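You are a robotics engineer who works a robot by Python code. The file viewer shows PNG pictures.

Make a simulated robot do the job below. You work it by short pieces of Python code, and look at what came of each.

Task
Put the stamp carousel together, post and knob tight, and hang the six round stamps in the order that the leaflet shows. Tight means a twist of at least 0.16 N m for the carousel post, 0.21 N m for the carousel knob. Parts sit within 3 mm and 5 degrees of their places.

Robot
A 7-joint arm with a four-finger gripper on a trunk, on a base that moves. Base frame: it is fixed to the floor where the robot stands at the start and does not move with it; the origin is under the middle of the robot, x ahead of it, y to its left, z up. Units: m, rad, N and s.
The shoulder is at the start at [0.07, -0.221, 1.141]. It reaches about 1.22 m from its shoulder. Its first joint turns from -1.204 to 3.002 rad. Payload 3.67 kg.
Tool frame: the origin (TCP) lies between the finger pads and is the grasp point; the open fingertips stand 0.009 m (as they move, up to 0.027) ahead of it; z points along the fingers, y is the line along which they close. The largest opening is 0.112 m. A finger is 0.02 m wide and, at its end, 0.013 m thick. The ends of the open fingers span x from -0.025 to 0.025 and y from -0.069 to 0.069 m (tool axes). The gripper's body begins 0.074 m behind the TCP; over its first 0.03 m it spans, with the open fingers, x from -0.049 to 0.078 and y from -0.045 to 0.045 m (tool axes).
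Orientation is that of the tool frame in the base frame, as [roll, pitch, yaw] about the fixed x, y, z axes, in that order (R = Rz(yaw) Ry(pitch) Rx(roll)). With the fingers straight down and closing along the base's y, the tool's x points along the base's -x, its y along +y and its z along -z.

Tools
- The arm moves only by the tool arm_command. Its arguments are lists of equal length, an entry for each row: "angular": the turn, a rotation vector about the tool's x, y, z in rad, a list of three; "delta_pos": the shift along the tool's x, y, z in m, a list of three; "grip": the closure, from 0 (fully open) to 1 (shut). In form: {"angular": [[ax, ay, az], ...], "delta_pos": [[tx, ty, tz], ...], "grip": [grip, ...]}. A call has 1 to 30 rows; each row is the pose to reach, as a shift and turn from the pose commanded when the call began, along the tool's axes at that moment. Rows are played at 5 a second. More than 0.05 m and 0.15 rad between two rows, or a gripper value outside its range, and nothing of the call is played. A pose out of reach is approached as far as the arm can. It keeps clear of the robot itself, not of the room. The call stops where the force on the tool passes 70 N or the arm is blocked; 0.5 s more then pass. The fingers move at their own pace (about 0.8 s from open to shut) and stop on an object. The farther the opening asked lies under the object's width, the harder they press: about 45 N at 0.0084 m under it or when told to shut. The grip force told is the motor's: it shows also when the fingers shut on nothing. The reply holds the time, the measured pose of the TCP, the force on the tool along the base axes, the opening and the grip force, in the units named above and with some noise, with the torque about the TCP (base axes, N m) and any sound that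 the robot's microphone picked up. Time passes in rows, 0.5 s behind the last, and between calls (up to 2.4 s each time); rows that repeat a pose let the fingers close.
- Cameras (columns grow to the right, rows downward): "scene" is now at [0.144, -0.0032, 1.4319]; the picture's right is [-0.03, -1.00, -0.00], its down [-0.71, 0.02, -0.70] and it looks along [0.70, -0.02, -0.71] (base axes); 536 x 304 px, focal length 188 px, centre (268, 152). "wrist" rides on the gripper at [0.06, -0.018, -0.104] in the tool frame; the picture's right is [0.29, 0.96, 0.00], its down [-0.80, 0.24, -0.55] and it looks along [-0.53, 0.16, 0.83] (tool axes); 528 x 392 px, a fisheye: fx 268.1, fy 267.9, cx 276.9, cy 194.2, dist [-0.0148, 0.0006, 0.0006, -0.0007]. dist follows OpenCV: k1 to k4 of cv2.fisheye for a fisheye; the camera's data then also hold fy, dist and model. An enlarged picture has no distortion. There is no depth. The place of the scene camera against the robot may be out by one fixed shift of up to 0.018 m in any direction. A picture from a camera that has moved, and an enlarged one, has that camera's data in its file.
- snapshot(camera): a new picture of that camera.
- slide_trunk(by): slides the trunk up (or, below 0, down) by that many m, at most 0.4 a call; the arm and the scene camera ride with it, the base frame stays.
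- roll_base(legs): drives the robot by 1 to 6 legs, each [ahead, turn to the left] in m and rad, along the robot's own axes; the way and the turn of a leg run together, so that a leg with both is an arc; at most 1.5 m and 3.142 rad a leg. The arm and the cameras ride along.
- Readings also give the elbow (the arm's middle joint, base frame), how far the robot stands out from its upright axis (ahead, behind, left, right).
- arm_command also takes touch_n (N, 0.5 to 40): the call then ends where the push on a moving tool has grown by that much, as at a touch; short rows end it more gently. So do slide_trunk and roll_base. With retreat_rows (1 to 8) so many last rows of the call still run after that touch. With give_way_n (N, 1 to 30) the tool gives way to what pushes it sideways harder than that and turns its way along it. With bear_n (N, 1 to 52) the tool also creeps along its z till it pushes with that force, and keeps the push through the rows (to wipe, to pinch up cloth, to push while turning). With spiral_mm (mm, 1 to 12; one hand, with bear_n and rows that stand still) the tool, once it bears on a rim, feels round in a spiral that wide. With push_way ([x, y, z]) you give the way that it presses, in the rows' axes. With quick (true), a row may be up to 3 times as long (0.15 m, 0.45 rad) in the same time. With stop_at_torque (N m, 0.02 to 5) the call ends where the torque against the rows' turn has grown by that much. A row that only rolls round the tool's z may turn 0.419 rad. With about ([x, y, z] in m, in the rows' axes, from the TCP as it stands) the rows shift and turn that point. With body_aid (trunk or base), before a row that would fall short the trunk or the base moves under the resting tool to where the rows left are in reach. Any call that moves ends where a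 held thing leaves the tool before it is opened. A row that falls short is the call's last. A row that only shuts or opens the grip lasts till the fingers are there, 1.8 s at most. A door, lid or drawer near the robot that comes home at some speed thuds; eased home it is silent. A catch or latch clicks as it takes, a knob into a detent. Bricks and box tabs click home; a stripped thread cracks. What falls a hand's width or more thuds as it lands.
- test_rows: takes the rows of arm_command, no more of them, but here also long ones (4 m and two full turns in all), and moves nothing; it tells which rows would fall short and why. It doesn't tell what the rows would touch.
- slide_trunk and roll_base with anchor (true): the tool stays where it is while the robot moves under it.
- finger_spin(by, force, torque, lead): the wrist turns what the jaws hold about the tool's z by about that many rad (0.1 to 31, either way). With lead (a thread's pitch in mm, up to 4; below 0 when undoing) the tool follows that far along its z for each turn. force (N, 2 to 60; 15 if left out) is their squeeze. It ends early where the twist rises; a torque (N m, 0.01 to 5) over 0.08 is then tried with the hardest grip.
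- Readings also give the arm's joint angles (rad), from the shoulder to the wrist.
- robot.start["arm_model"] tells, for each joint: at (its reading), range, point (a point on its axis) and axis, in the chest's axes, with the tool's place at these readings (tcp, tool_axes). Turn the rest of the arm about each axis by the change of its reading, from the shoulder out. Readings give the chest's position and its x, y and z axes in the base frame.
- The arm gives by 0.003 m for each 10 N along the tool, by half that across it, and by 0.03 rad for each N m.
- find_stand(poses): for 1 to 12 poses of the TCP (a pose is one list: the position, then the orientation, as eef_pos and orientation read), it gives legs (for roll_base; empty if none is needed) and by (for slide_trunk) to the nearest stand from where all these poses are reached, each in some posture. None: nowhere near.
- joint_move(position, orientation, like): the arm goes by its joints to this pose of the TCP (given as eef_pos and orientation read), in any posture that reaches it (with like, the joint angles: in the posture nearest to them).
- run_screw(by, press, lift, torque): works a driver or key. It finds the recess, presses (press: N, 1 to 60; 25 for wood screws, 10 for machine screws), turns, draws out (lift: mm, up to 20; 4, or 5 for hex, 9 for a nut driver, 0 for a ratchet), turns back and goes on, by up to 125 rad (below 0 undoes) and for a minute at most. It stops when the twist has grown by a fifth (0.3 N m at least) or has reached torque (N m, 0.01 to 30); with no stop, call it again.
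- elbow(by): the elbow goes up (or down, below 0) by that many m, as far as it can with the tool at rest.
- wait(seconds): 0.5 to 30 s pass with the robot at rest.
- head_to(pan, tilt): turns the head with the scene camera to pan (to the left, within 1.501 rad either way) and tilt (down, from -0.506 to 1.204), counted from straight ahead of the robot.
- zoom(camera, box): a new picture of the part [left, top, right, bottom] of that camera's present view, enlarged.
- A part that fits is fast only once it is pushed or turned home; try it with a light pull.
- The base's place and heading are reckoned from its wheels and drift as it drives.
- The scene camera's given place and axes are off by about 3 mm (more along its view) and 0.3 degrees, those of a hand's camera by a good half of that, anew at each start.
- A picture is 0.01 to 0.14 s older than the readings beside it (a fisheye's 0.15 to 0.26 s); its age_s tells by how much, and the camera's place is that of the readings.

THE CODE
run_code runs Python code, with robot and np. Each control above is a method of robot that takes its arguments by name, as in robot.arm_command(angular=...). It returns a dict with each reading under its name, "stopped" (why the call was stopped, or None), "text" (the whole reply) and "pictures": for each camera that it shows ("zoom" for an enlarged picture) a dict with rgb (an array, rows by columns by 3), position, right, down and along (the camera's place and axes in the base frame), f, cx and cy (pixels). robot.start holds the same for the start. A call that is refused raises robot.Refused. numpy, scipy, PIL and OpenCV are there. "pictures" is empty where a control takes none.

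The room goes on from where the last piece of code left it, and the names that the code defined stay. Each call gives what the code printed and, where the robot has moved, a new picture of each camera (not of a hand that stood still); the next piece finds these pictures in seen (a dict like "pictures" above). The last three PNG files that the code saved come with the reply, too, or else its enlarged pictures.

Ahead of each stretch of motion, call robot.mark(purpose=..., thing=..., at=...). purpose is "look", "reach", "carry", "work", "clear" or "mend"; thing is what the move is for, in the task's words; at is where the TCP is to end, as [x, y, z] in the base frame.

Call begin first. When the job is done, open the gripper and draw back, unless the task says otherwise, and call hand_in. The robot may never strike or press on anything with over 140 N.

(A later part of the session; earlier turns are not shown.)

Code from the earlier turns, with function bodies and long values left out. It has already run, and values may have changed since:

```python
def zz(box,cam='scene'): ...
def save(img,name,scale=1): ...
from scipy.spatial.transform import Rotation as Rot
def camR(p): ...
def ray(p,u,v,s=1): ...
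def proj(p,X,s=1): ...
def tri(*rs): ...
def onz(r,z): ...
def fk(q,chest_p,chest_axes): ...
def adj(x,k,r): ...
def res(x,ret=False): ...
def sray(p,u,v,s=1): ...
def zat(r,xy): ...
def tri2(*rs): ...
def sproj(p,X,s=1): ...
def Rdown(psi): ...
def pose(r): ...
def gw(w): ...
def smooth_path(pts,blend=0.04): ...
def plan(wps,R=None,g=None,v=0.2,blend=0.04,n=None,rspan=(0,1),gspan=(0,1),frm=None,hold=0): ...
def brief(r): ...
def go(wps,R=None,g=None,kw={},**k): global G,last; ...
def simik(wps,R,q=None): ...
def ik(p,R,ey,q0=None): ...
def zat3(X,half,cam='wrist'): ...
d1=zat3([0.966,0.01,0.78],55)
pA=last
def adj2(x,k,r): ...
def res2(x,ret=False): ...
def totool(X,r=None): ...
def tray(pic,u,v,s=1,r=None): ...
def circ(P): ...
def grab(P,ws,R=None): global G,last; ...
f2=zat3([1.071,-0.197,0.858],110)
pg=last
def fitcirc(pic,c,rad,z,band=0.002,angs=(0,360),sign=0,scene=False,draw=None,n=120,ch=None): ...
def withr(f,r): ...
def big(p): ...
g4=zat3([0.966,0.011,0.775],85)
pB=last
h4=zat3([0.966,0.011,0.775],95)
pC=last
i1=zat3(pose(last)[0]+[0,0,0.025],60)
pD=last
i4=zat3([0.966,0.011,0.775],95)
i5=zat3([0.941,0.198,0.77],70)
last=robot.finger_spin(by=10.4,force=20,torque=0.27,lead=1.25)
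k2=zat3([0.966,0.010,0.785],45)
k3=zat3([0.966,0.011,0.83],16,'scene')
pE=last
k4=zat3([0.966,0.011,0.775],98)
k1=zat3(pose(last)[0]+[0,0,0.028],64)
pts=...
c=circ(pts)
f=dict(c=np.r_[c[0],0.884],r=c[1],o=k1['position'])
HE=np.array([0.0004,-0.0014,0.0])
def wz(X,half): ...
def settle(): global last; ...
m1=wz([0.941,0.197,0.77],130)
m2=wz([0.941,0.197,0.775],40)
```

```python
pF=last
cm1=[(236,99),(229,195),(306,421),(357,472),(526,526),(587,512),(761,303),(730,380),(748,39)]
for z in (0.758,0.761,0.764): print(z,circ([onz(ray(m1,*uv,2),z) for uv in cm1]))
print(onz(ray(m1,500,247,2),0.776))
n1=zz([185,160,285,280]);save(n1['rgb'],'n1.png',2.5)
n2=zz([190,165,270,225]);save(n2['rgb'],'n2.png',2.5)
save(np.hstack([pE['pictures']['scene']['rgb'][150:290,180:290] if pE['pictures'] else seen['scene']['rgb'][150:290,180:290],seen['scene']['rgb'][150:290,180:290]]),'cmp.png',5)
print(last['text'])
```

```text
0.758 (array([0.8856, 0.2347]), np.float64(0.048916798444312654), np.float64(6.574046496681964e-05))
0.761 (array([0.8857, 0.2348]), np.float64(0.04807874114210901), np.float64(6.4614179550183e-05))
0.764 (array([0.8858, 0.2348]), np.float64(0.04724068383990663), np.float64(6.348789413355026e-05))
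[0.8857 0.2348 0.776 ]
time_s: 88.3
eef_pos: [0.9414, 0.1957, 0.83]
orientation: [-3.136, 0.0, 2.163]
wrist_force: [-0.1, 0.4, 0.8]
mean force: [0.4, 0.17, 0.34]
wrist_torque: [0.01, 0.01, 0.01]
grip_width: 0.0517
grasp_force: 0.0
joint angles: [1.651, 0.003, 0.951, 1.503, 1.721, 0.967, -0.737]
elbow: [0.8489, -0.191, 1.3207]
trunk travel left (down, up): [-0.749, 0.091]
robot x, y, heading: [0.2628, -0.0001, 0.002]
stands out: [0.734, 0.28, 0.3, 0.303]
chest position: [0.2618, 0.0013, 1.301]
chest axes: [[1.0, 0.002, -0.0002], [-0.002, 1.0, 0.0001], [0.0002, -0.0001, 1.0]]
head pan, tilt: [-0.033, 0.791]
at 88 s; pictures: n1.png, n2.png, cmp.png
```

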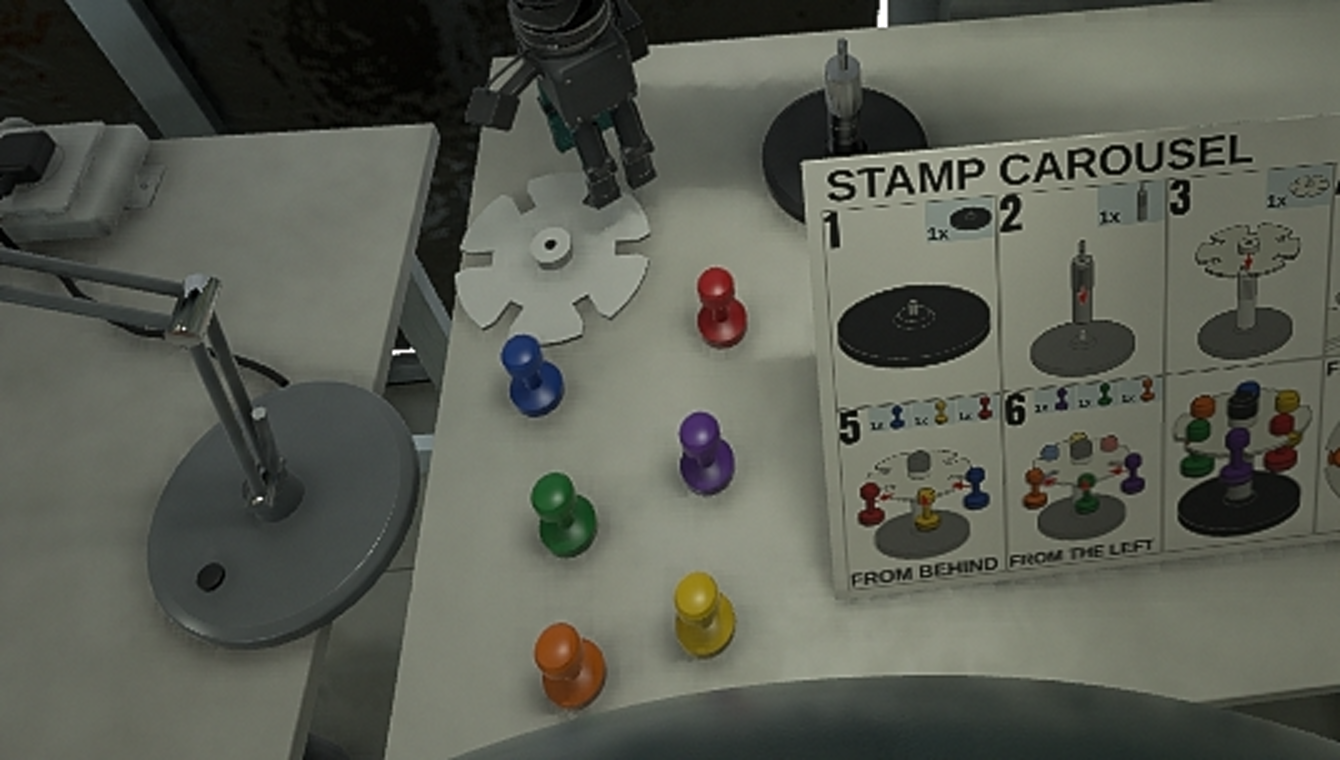

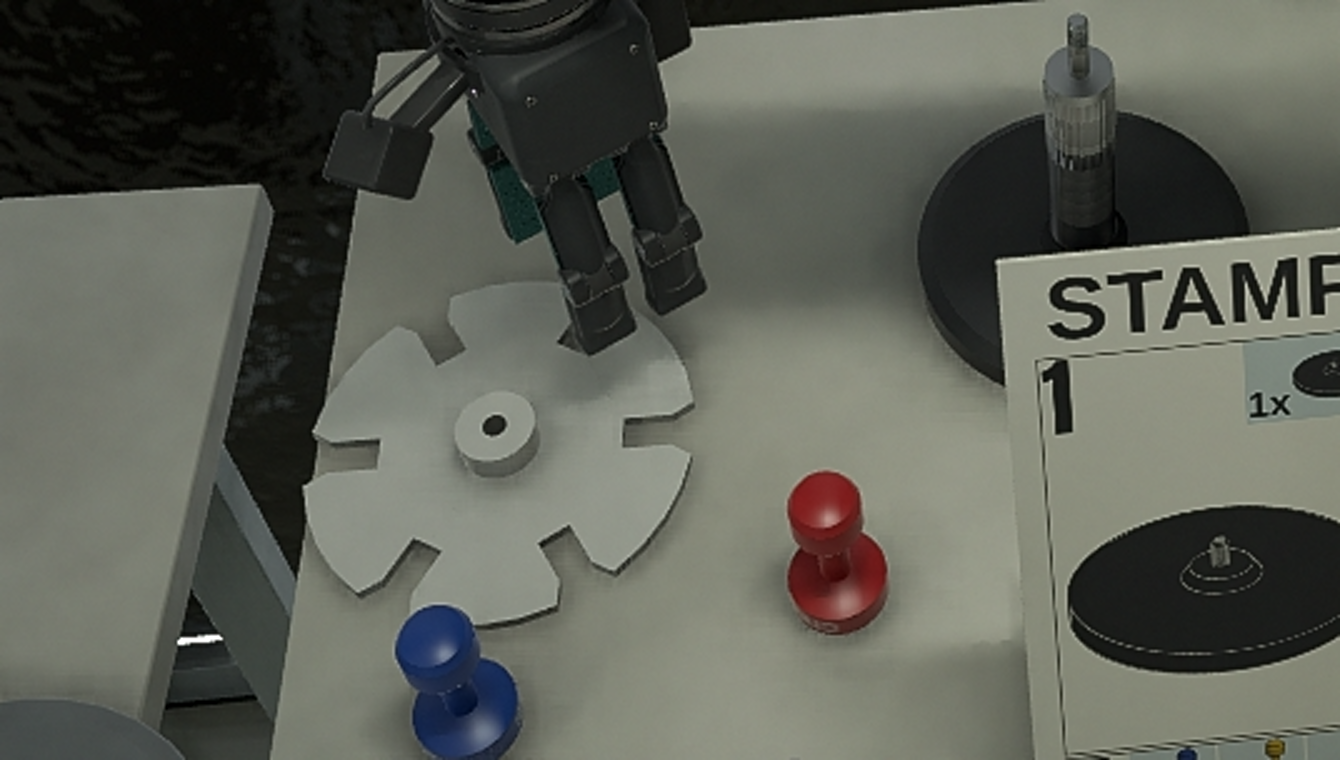

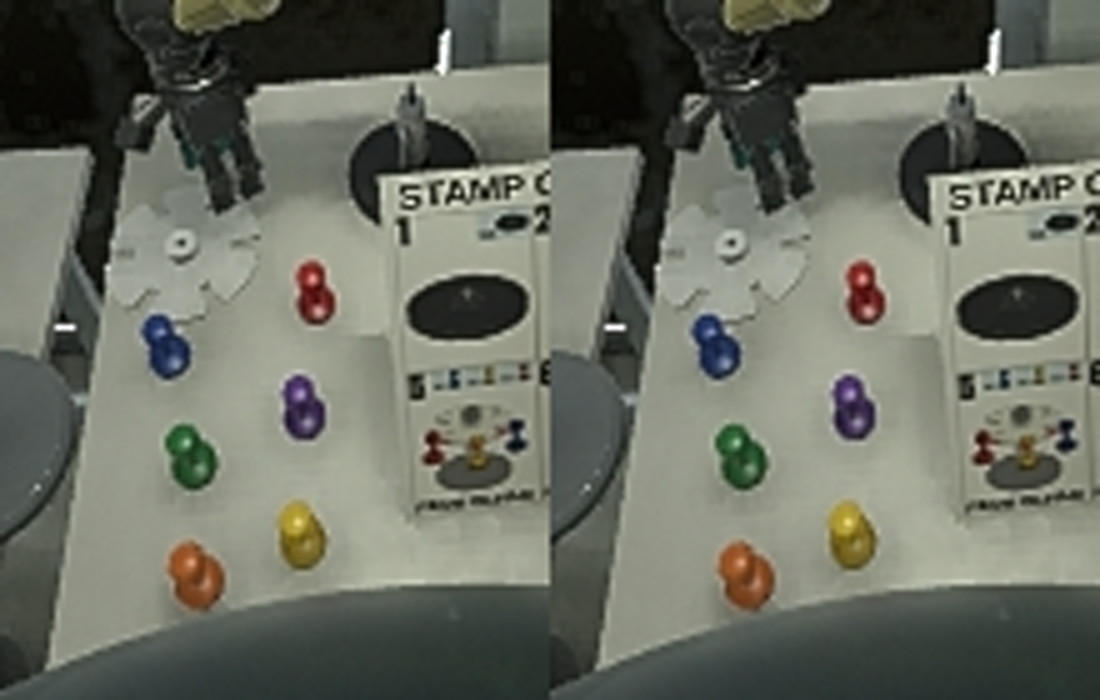

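```python
robot.mark(purpose='reach',thing='carousel wheel',at=[0.8857,0.2348,0.794])
go([[0.8857,0.2348,0.828],[0.8857,0.2348,0.796]],Rdown(-0.98),g=gw(0.048),v=0.12,blend=0.016)
settle()
m3=wz([0.8857,0.2348,0.775],120);im=big(m3)
f=fitcirc(m3,[0.8857,0.2348],0.0045,0.777,band=0.003,sign=1,draw=im);print(f)
f0=fitcirc(m1,[0.8857,0.2348],0.0045,0.777,band=0.002,sign=1);print(f0)
f1_=fitcirc(m1,[0.8857,0.2348],0.015,0.777,band=0.002,sign=-1);print(f1_)
save(im,'m3.png')
n3=zat3([0.8857,0.2348,0.785],14,'scene');save(n3['rgb'],'n3.png',2)
```

```text
t 90.0 p [0.8856 0.2352 0.7959] tilt [0.0044 0.0053] psi -0.980 F [0.2, 0.3, 0.0] T [0.01, -0.02, 0.03] w 0.0482 gf 0.2 
   elbow [0.8459, -0.1525, 1.3083] q [1.618, -0.075, 0.925, 1.538, 1.651, 0.922, -0.59] chest z 1.301  
    {"joints allow a turn about the tool's z of": [3.665, -2.443]}
t 90.5 p [0.8858 0.2352 0.7964] tilt [0.0035 0.0048] psi -0.978 F [0.4, 0.2, 0.2] T [-0.03, -0.01, 0.0] w 0.0482 gf 0.1 
   elbow [0.8459, -0.1525, 1.3083] q [1.62, -0.075, 0.925, 1.538, 1.649, 0.922, -0.59] chest z 1.301  
    {'mean force': [0.13, -0.01, 0.12]}
{'c': array([0.8857, 0.2343, 0.777 ]), 'r': np.float64(0.004622023045825224), 's': np.float64(2.7374725776032036e-05), 'n': 120, 'o': array([0.835 , 0.2739, 0.8995])}
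{'c': array([0.8859, 0.2347, 0.777 ]), 'r': np.float64(0.004615766502710606), 's': np.float64(2.1733202985585202e-05), 'n': 120, 'o': array([0.893 , 0.2357, 0.9331])}
{'c': array([0.8859, 0.2346, 0.777 ]), 'r': np.float64(0.015135697735173492), 's': np.float64(3.1098636642699306e-05), 'n': 120, 'o': array([0.893 , 0.2357, 0.9331])}
at 91 s; pictures: scene, wrist, m3.png, n3.png
```

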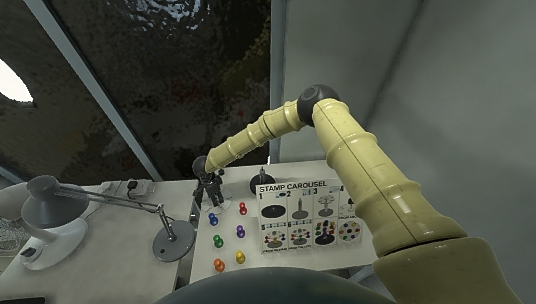

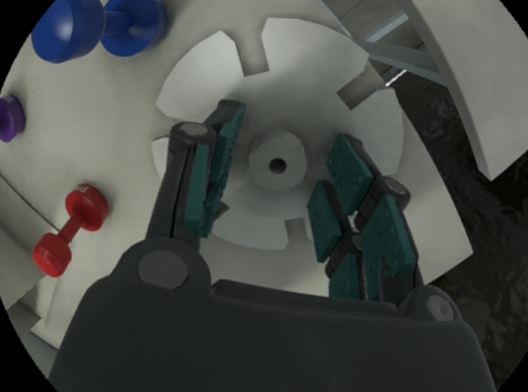

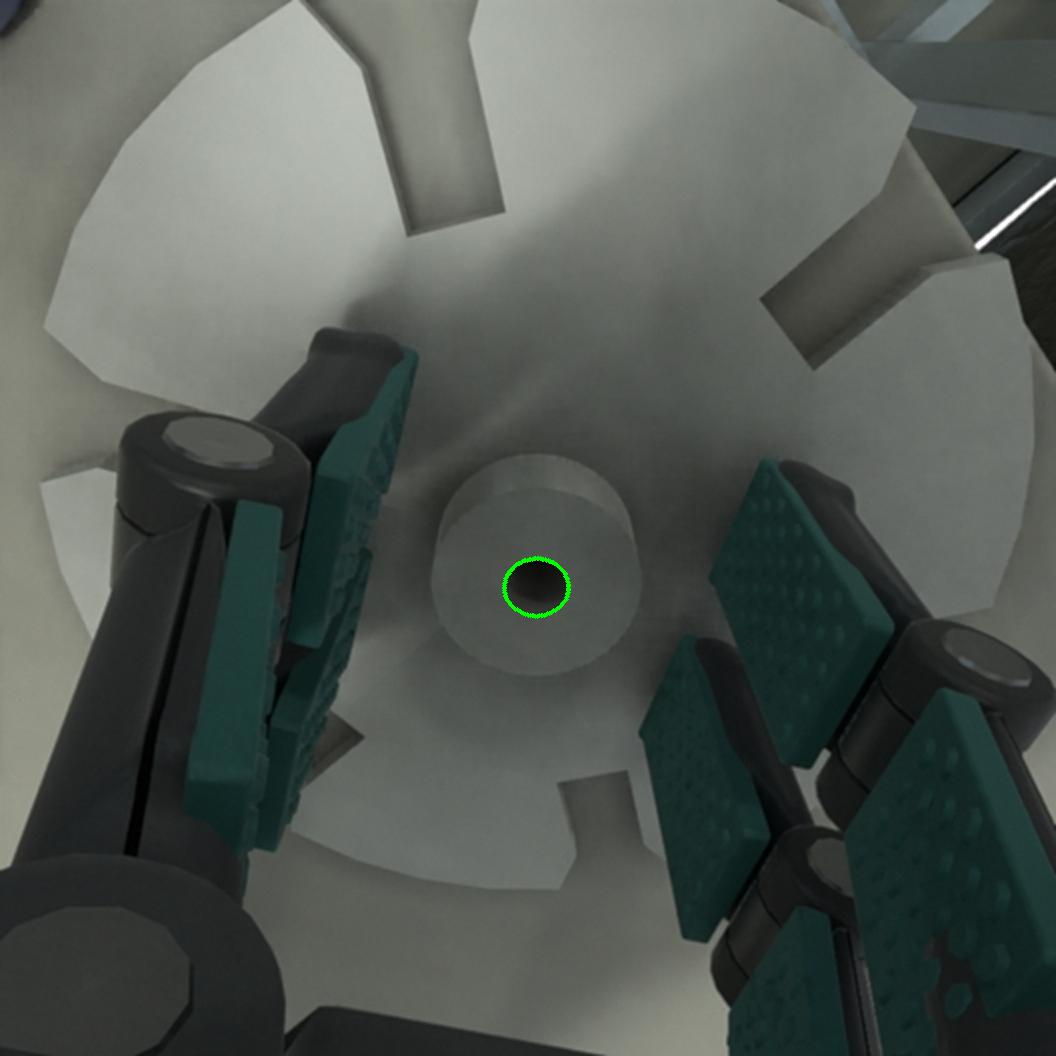

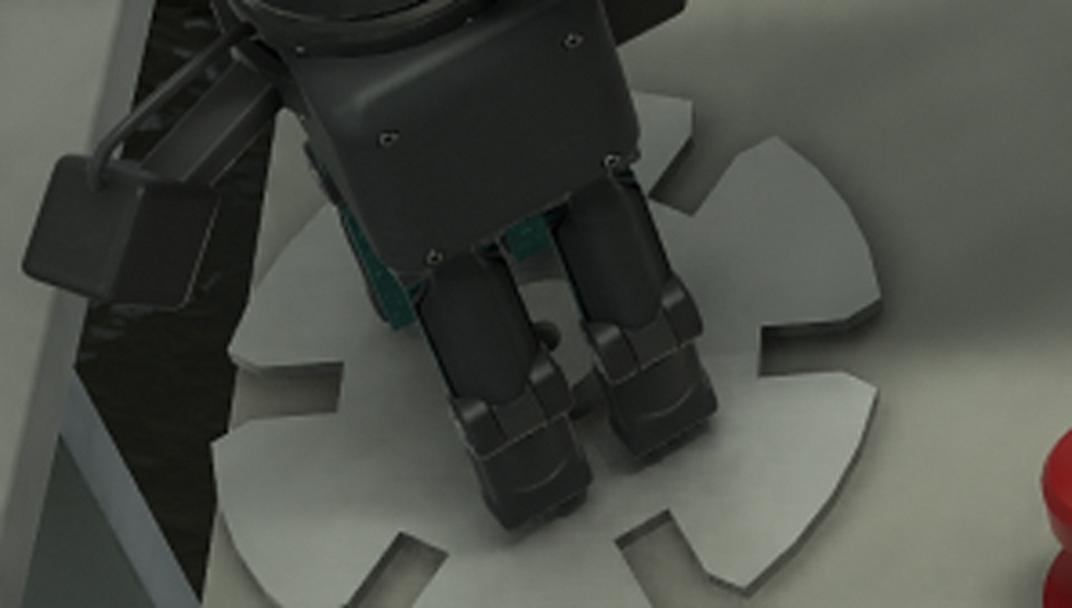

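```python
for z in (0.02,0.023,0.026):
    a=onz(tray(m3,417,352,2),z);b=onz(tray(m3,764,460,2),z);print(z,a,b,np.linalg.norm(a-b))
cm3=[(408,237),(506,212),(759,299),(815,371),(628,771),(557,783),(365,737)]
for z in (0.761,0.764): print(z,circ([onz(ray(m3,*uv,2),z) for uv in cm3]))
grab([0.8857,0.2345,0.7925],[0.042,0.036,0.021],Rdown(-0.98))
m4=wz([0.8857,0.2348,0.775],120);im=big(m4)
f=fitcirc(m4,[0.8857,0.2345],0.0046,0.777,band=0.003,sign=1,draw=im);print(f,totool(f['c']));save(im,'m4.png')
pG=last;hubt=totool(f['c'])
```

```text
0.02 [ 0.0264 -0.0246  0.02  ] [0.026  0.0229 0.02  ] 0.047539991555424314
0.023 [ 0.0256 -0.0247  0.023 ] [0.0252 0.0239 0.023 ] 0.04869870782591573
0.026 [ 0.0248 -0.0249  0.026 ] [0.0243 0.025  0.026 ] 0.049857424096407144
0.761 (array([0.8868, 0.2336]), np.float64(0.04827263113838198), np.float64(6.96233307000684e-05))
0.764 (array([0.8857, 0.2344]), np.float64(0.04722696150579073), np.float64(6.81151675666764e-05))
t 92.0 p [0.8854 0.2348 0.7919] tilt [ 0.0006 -0.002 ] psi -0.982 F [0.1, -0.1, 2.8] T [-0.11, 0.07, 0.03] w 0.0278 gf 26.2 
   elbow [0.8458, -0.1518, 1.3007] q [1.614, -0.079, 0.923, 1.532, 1.651, 0.925, -0.586] chest z 1.301  
    {'mean force': [-0.19, -0.37, 1.19], "joints allow a turn about the tool's z of": [3.665, -2.269]}
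{'c': array([0.8849, 0.2337, 0.777 ]), 'r': np.float64(0.0046186069587237505), 's': np.float64(3.515580448660312e-05), 'n': 120, 'o': array([0.834 , 0.2741, 0.8956])} [-0.0007 -0.001   0.0149]
at 92 s; pictures: scene, wrist, m4.png
```

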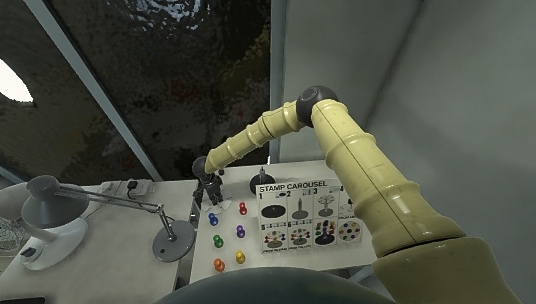

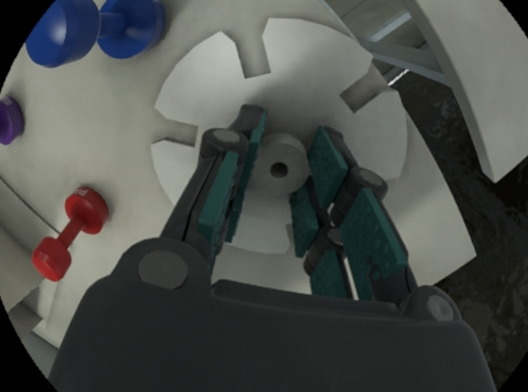

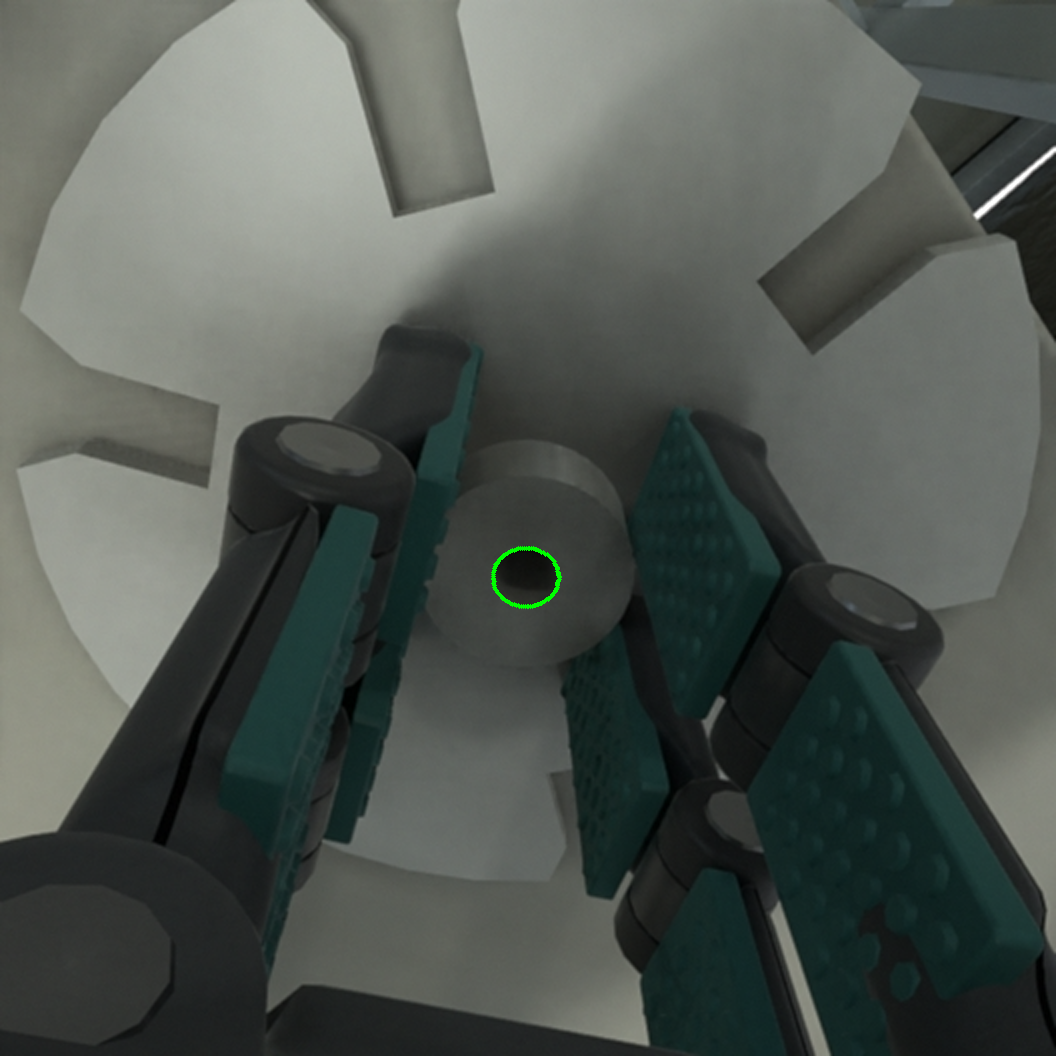

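```python
robot.mark(purpose='carry',thing='carousel wheel',at=[0.9655,0.009,0.916])
go([[0.89,0.225,0.972],[0.9655,0.009,0.975],[0.9655,0.009,0.957]],Rdown(-0.98),v=0.2,blend=[0.08,0.012])
settle()
o1=wz(pose(last)[0]+[0,0,-0.017],135);im=big(o1)
f=fitcirc(o1,pose(last)[0],0.0046,pose(last)[0][2]-0.0149,band=0.003,sign=1,draw=im);print(f,totool(f['c']));save(im,'o1.png')
o3=zat3([0.9655,0.009,0.87],22,'scene');save(o3['rgb'],'o3.png',2.5)
```

```text
t 95.0 p [0.9648 0.0091 0.957 ] tilt [ 0.0006 -0.002 ] psi -0.982 F [-0.2, 0.4, -1.4] T [0.01, 0.01, -0.02] w 0.0278 gf 26.7 
   elbow [0.8131, -0.3769, 1.4209] q [1.857, 0.367, 0.956, 1.784, 1.752, 1.031, -0.873] chest z 1.3014  
    {"joints allow a turn about the tool's z of": [4.538, -2.094]}
t 95.5 p [0.9647 0.0089 0.9573] tilt [ 0.0006 -0.002 ] psi -0.982 F [-0.4, -0.5, -0.6] T [0.03, 0.01, -0.04] w 0.0278 gf 25.9 
   elbow [0.8131, -0.3769, 1.4209] q [1.857, 0.367, 0.956, 1.785, 1.752, 1.031, -0.873] chest z 1.3014  
    {'mean force': [-0.14, -0.3, -0.87]}
{'c': array([0.966 , 0.0082, 0.9424]), 'r': np.float64(0.0031283224078409353), 's': np.float64(0.00014637082886127573), 'n': 65, 'o': array([0.9162, 0.0493, 1.0617])} [-0.0012  0.0007  0.0149]
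at 96 s; pictures: scene, wrist, o1.png, o3.png
```

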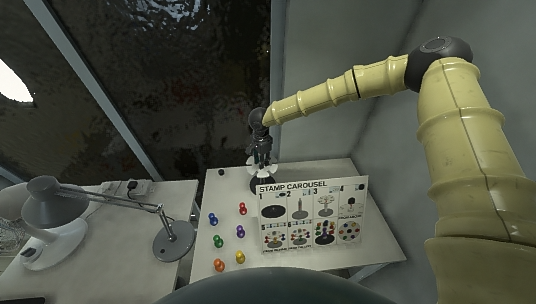

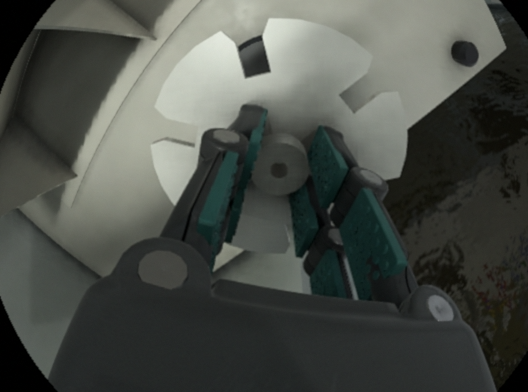

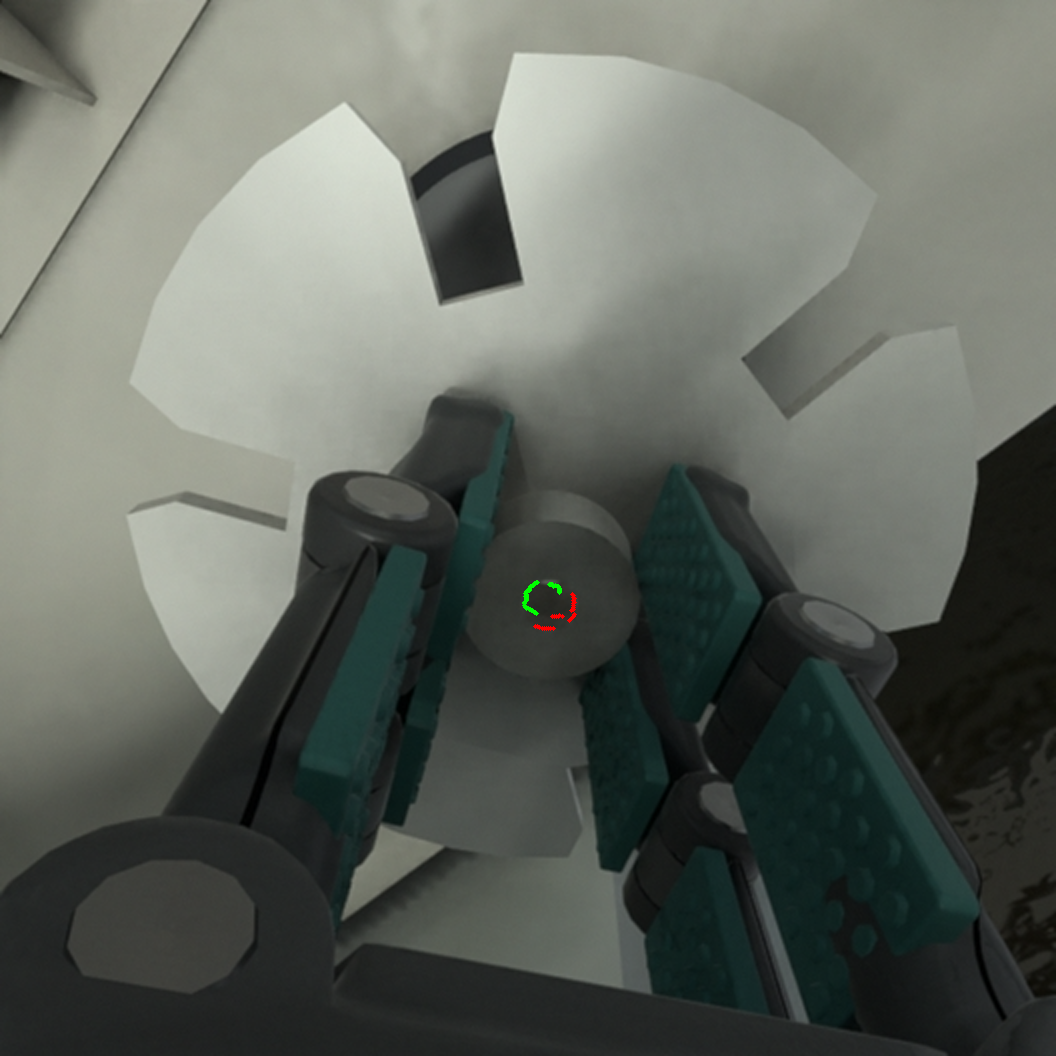

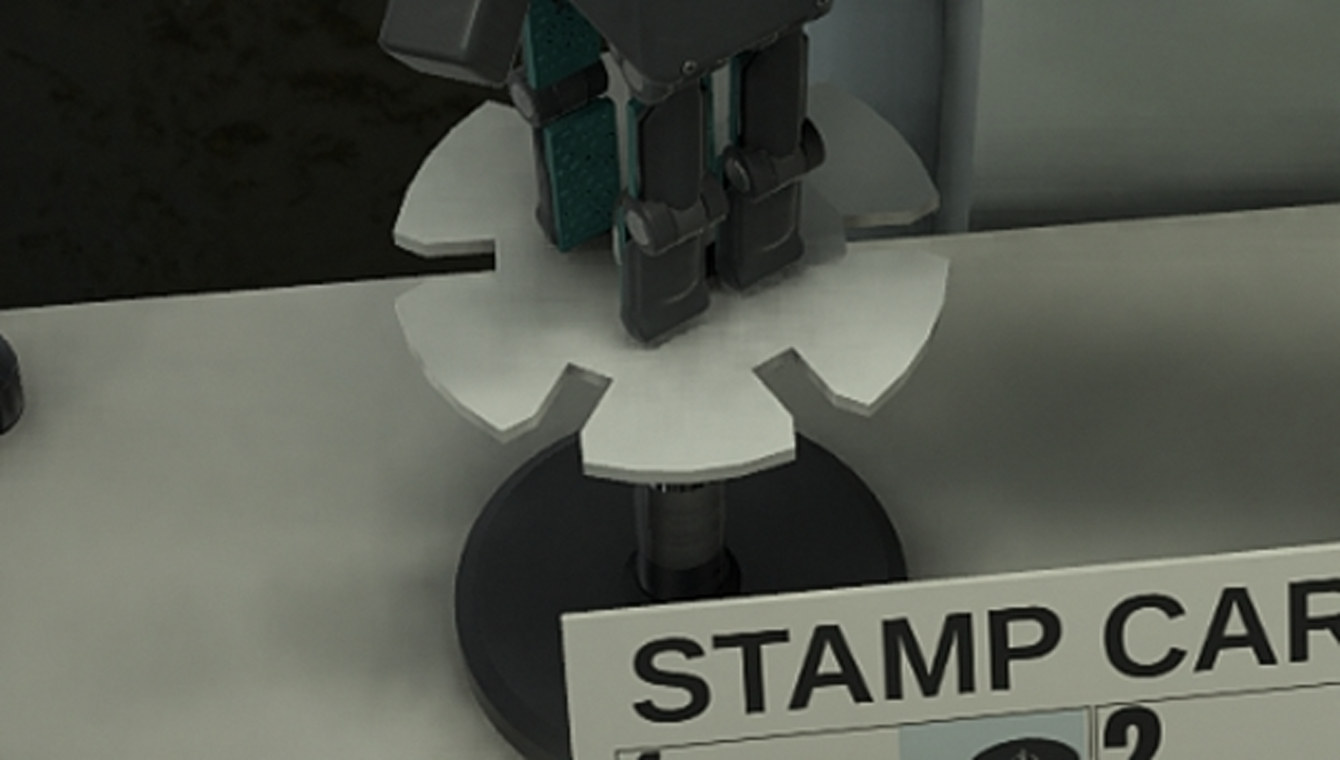

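```python
zw=pose(last)[0][2]-0.028
print('wheel (wrist)',circ([onz(ray(o1,*uv,2),zw) for uv in [(440,306),(524,285),(741,358),(788,419),(294,461),(285,530),(568,768)]]))
for uv in [(412,178),(450,148),(491,131)]:
    X=onz(ray(o1,*uv,2),0.774);print(X,np.linalg.norm(X[:2]-[0.9652,0.0084]))
print('wheel (scene)',circ([onz(sray(o3,*uv,2.5),zw) for uv in [(495,238),(495,270),(569,363),(613,378),(753,368),(794,347),(846,254)]]))
print('base (scene)',fitcirc(o3,[0.966,0.01],0.068,0.774,angs=(-85,-45),band=0.004,sign=1,scene=True))
print('base (scene)',fitcirc(n2,[0.966,0.01],0.068,0.774,angs=(-85,95),band=0.004,sign=1,scene=True))
print('pin (scene)',onz(sray(n2,1078,21,2.5),0.914),onz(sray(n2,1078,71,2.5),0.884))
print('hub on table (scene)',onz(sray(n2,494,425,2.5),0.777))
```

```text
wheel (wrist) (array([0.9674, 0.0083]), np.float64(0.04752420656221948), np.float64(9.281399633762004e-05))
[0.8984 0.0118 0.774 ] 0.06688522632441354
[0.9002 0.026  0.774 ] 0.06733036311289109
[0.9049 0.0383 0.774 ] 0.06730502493451497
wheel (scene) (array([0.9678, 0.012 ]), np.float64(0.047170367700231385), np.float64(0.00021978532060464427))
base (scene) {'c': array([0.9663, 0.0113, 0.774 ]), 'r': np.float64(0.0682166320462576), 's': np.float64(6.5206066848353e-05), 'n': 120, 'o': array([0.3995, 0.0054, 1.5866])}
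base (scene) {'c': array([0.9664, 0.0117, 0.774 ]), 'r': np.float64(0.0681483106578761), 's': np.float64(0.0002073130988155523), 'n': 111, 'o': array([0.3994, 0.0057, 1.5862])}
pin (scene) [0.9659 0.0117 0.914 ] [0.9665 0.0122 0.884 ]
hub on table (scene) [0.8856 0.239  0.777 ]
at 96 s; pictures: none, as the robot has not moved
```

```python
for pic,r in ((d1,pA),(f2,pg),(g4,pB),(h4,pC),(i4,pD),(k4,pE),(m1,pF),(m4,pG),(o1,last)):
    print(totool(pic['position'],r),(pose(r)[1].inv()*Rot.from_matrix(camR(pic))).as_rotvec())
pH=last
go([[0.9627,0.0088,0.950],[0.9627,0.0088,0.911]],Rdown(-0.982),v=0.025,blend=0.002,kw=dict(touch_n=4))
p1=wz(pose(last)[0]+[0,0,-0.017],135);save(big(p1),'p1.png')
p3=zat3([0.9655,0.009,0.87],22,'scene');save(p3['rgb'],'p3.png',2.5)
```

```text
[ 0.058  -0.018  -0.1037] [-0.5037 -0.3754  1.2392]
[ 0.0584 -0.0168 -0.1029] [-0.5048 -0.3738  1.2391]
[ 0.0589 -0.0193 -0.103 ] [-0.5065 -0.3743  1.2383]
[ 0.0588 -0.0192 -0.1037] [-0.505  -0.3742  1.2365]
[ 0.0602 -0.0177 -0.1022] [-0.5089 -0.3761  1.2383]
[ 0.0598 -0.0175 -0.104 ] [-0.502  -0.3743  1.2395]
[ 0.0602 -0.0184 -0.103 ] [-0.5047 -0.375   1.2379]
[ 0.061  -0.021  -0.1038] [-0.505  -0.3745  1.2408]
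[ 0.0603 -0.0179 -0.1045] [-0.5056 -0.3775  1.2401]
t 97.7 p [0.9641 0.0095 0.9327] tilt [ 0.0027 -0.003 ] psi -0.982 F [2.5, 0.9, -0.5] T [0.0, -0.05, -0.01] w 0.0278 gf 26.1 
   elbow [0.8178, -0.3724, 1.408] q [1.831, 0.358, 0.939, 1.777, 1.723, 1.005, -0.859] chest z 1.3014 STOP stopped in row 8: the force on the tool changed by as much as was asked; the commanded pose now lies on the row's line, as far along as the tool got
    {"joints allow a turn about the tool's z of": [4.538, -2.094], 'stopped in row 8': "the force on the tool changed by as much as was asked; the commanded pose now lies on the row's line, as far along as the tool got"}
at 98 s; pictures: scene, wrist, p1.png, p3.png
```

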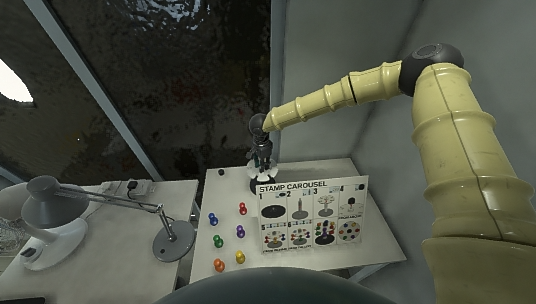

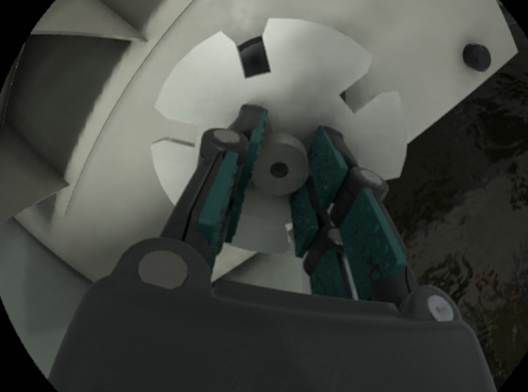

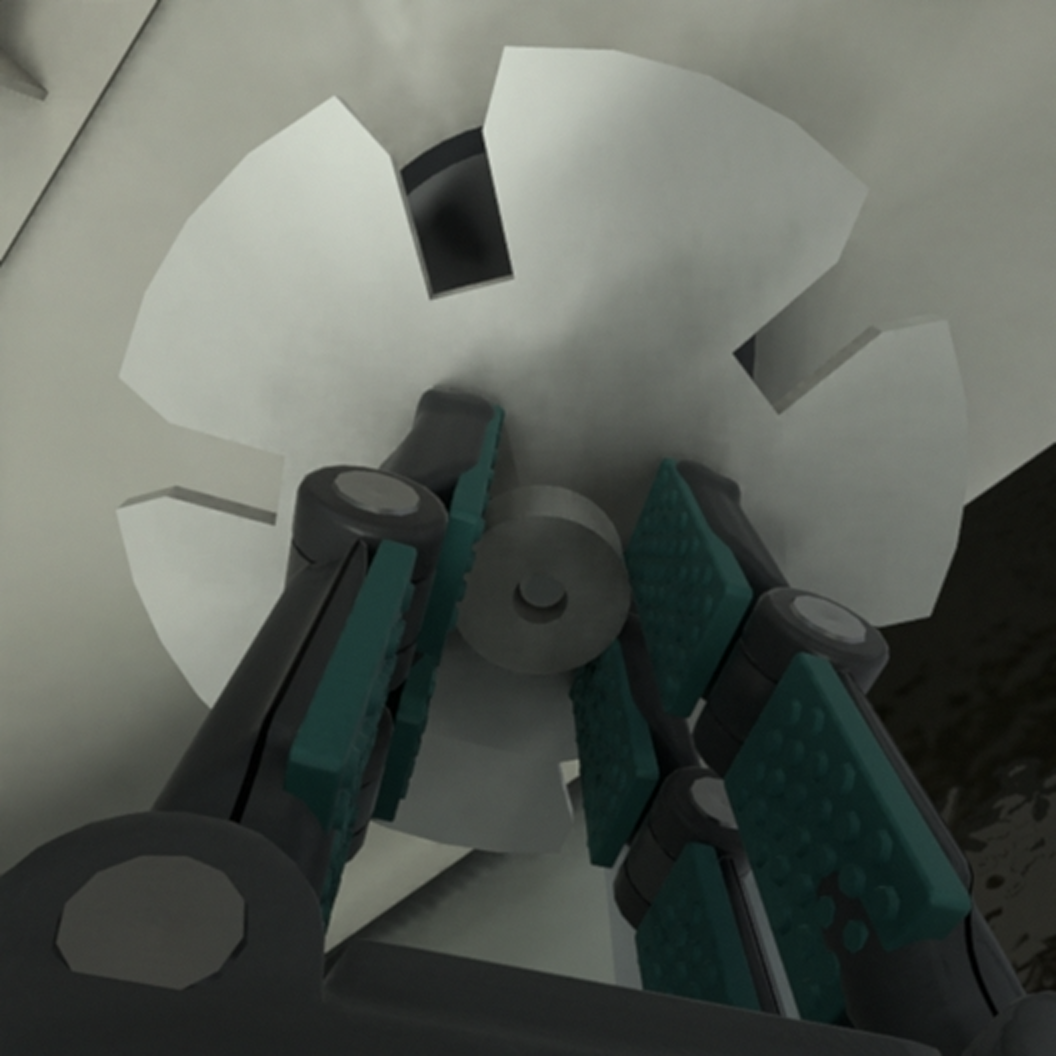

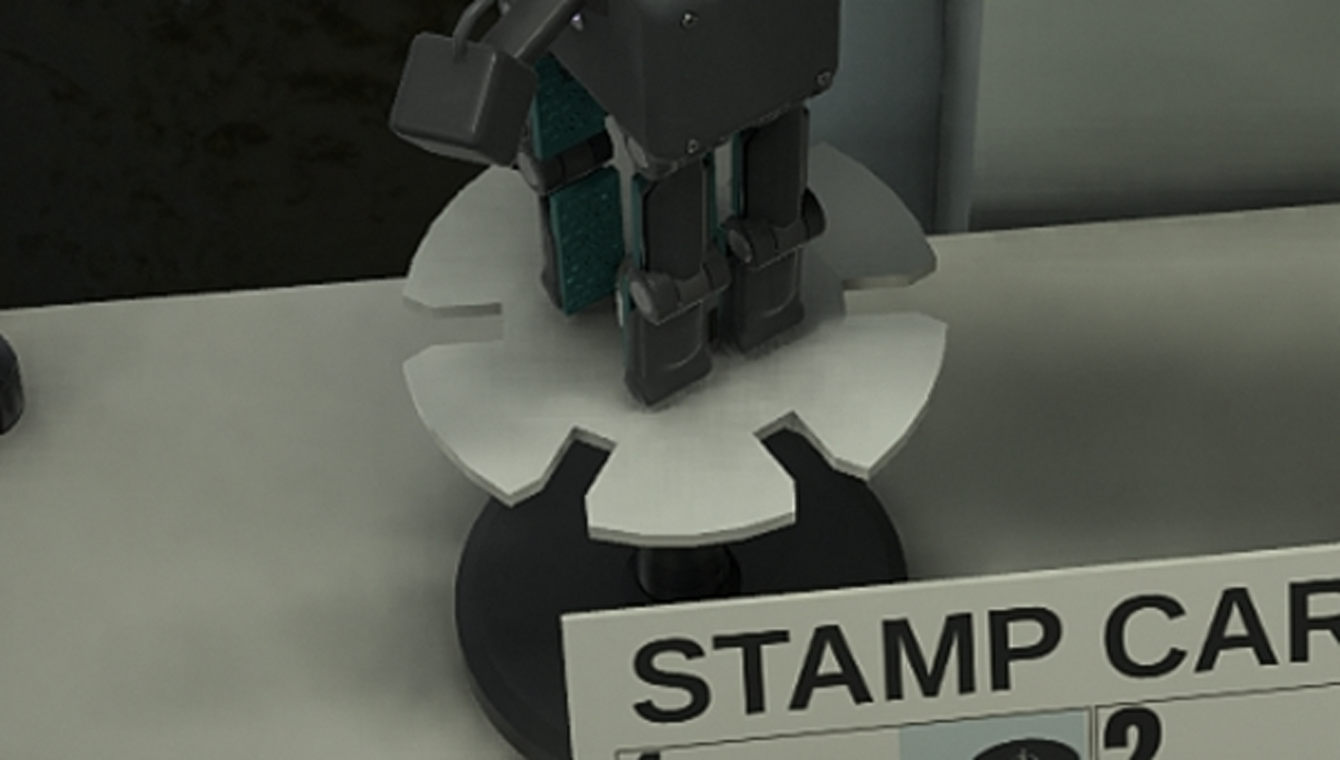

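```python
p=pose(last)[0]
go([p+[0.0005,0.0001,-0.002],p+[0.0005,0.0001,-0.020]],None,v=0.02,blend=0.001,kw=dict(touch_n=6))
p1=wz(pose(last)[0]+[0,0,-0.012],60);save(big(p1),'p1.png')
```

```text
t 99.9 p [0.9639 0.0083 0.9156] tilt [ 0.0006 -0.002 ] psi -0.982 F [0.7, 0.6, 0.7] T [0.05, 0.01, 0.01] w 0.0278 gf 26.3 
   elbow [0.8206, -0.3701, 1.3989] q [1.81, 0.351, 0.929, 1.765, 1.71, 0.991, -0.857] chest z 1.3013 STOP stopped in row 8: the force on the tool changed by as much as was asked; the commanded pose now lies on the row's line, as far along as the tool got
    {"joints allow a turn about the tool's z of": [4.538, -2.094], 'stopped in row 8': "the force on the tool changed by as much as was asked; the commanded pose now lies on the row's line, as far along as the tool got"}
at 100 s; pictures: scene, wrist, p1.png
```

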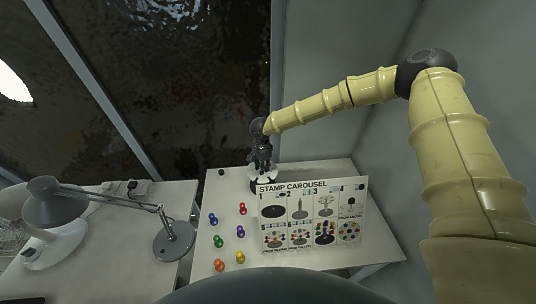

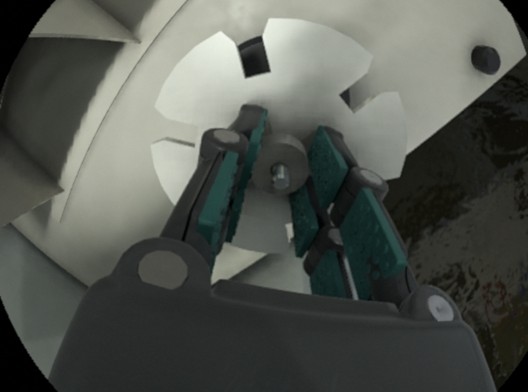

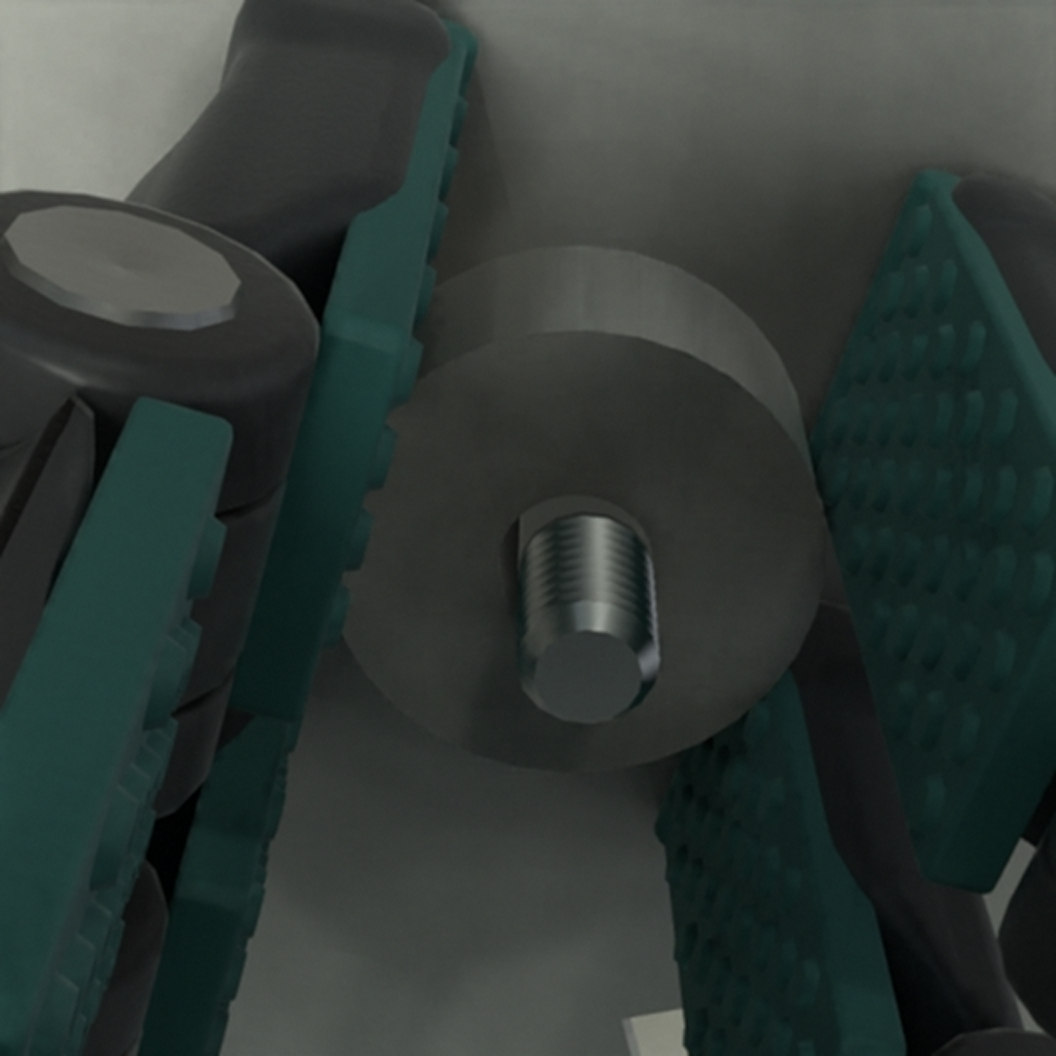

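```python
pI=last
print('pin',onz(ray(p1,588,677,2),0.914))
q0=wz([1.055,0.235,0.775],30)
robot.mark(purpose='clear',thing='carousel wheel',at=[0.964,0.008,0.96])
grab(None,[0.048])
robot.mark(purpose='reach',thing='carousel knob',at=[1.054,0.235,0.791])
go([[0.9645,0.0085,0.972],[1.045,0.21,0.93],[1.054,0.235,0.83]],Rdown(-0.98),g=gw(0.054),v=0.2,blend=[0.025,0.06])
settle()
q1=wz([1.054,0.235,0.775],50);save(big(q1),'q1.png');save(big(q0),'q0.png')
q3=zat3([0.9655,0.009,0.87],22,'scene');save(q3['rgb'],'q3.png',2.5)
```

```text
pin [0.9666 0.0086 0.914 ]
t 100.4 p [0.9619 0.0089 0.9165] tilt [-0.0005 -0.0003] psi -0.982 F [-0.8, -0.2, -0.7] T [-0.03, 0.01, -0.03] w 0.0476 gf 0.0 
   elbow [0.8203, -0.3692, 1.3958] q [1.81, 0.351, 0.929, 1.766, 1.709, 0.99, -0.855] chest z 1.3014  
    {'mean force': [0.12, -0.01, 0.42], "joints allow a turn about the tool's z of": [4.538, -2.094]}
t 103.2 p [1.0555 0.2353 0.8296] tilt [0.0002 0.0025] psi -0.984 F [-0.2, -1.0, 0.5] T [-0.03, -0.05, -0.02] w 0.0536 gf 0.1 
   elbow [0.845, -0.1364, 1.2706] q [1.548, -0.096, 1.021, 1.1, 1.819, 1.073, -1.018] chest z 1.3014  
    {"joints allow a turn about the tool's z of": [4.189, -1.92]}
t 103.7 p [1.0554 0.2353 0.8298] tilt [0.0002 0.0025] psi -0.984 F [-0.5, 0.0, 0.5] T [0.0, 0.0, -0.02] w 0.0536 gf 0.1 
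   elbow [0.8474, -0.1377, 1.2731] q [1.55, -0.094, 1.021, 1.103, 1.817, 1.073, -1.016] chest z 1.3014  
    {'mean force': [-0.15, -0.04, 0.06]}
at 104 s; pictures: scene, wrist, q1.png, q0.png, q3.png
```

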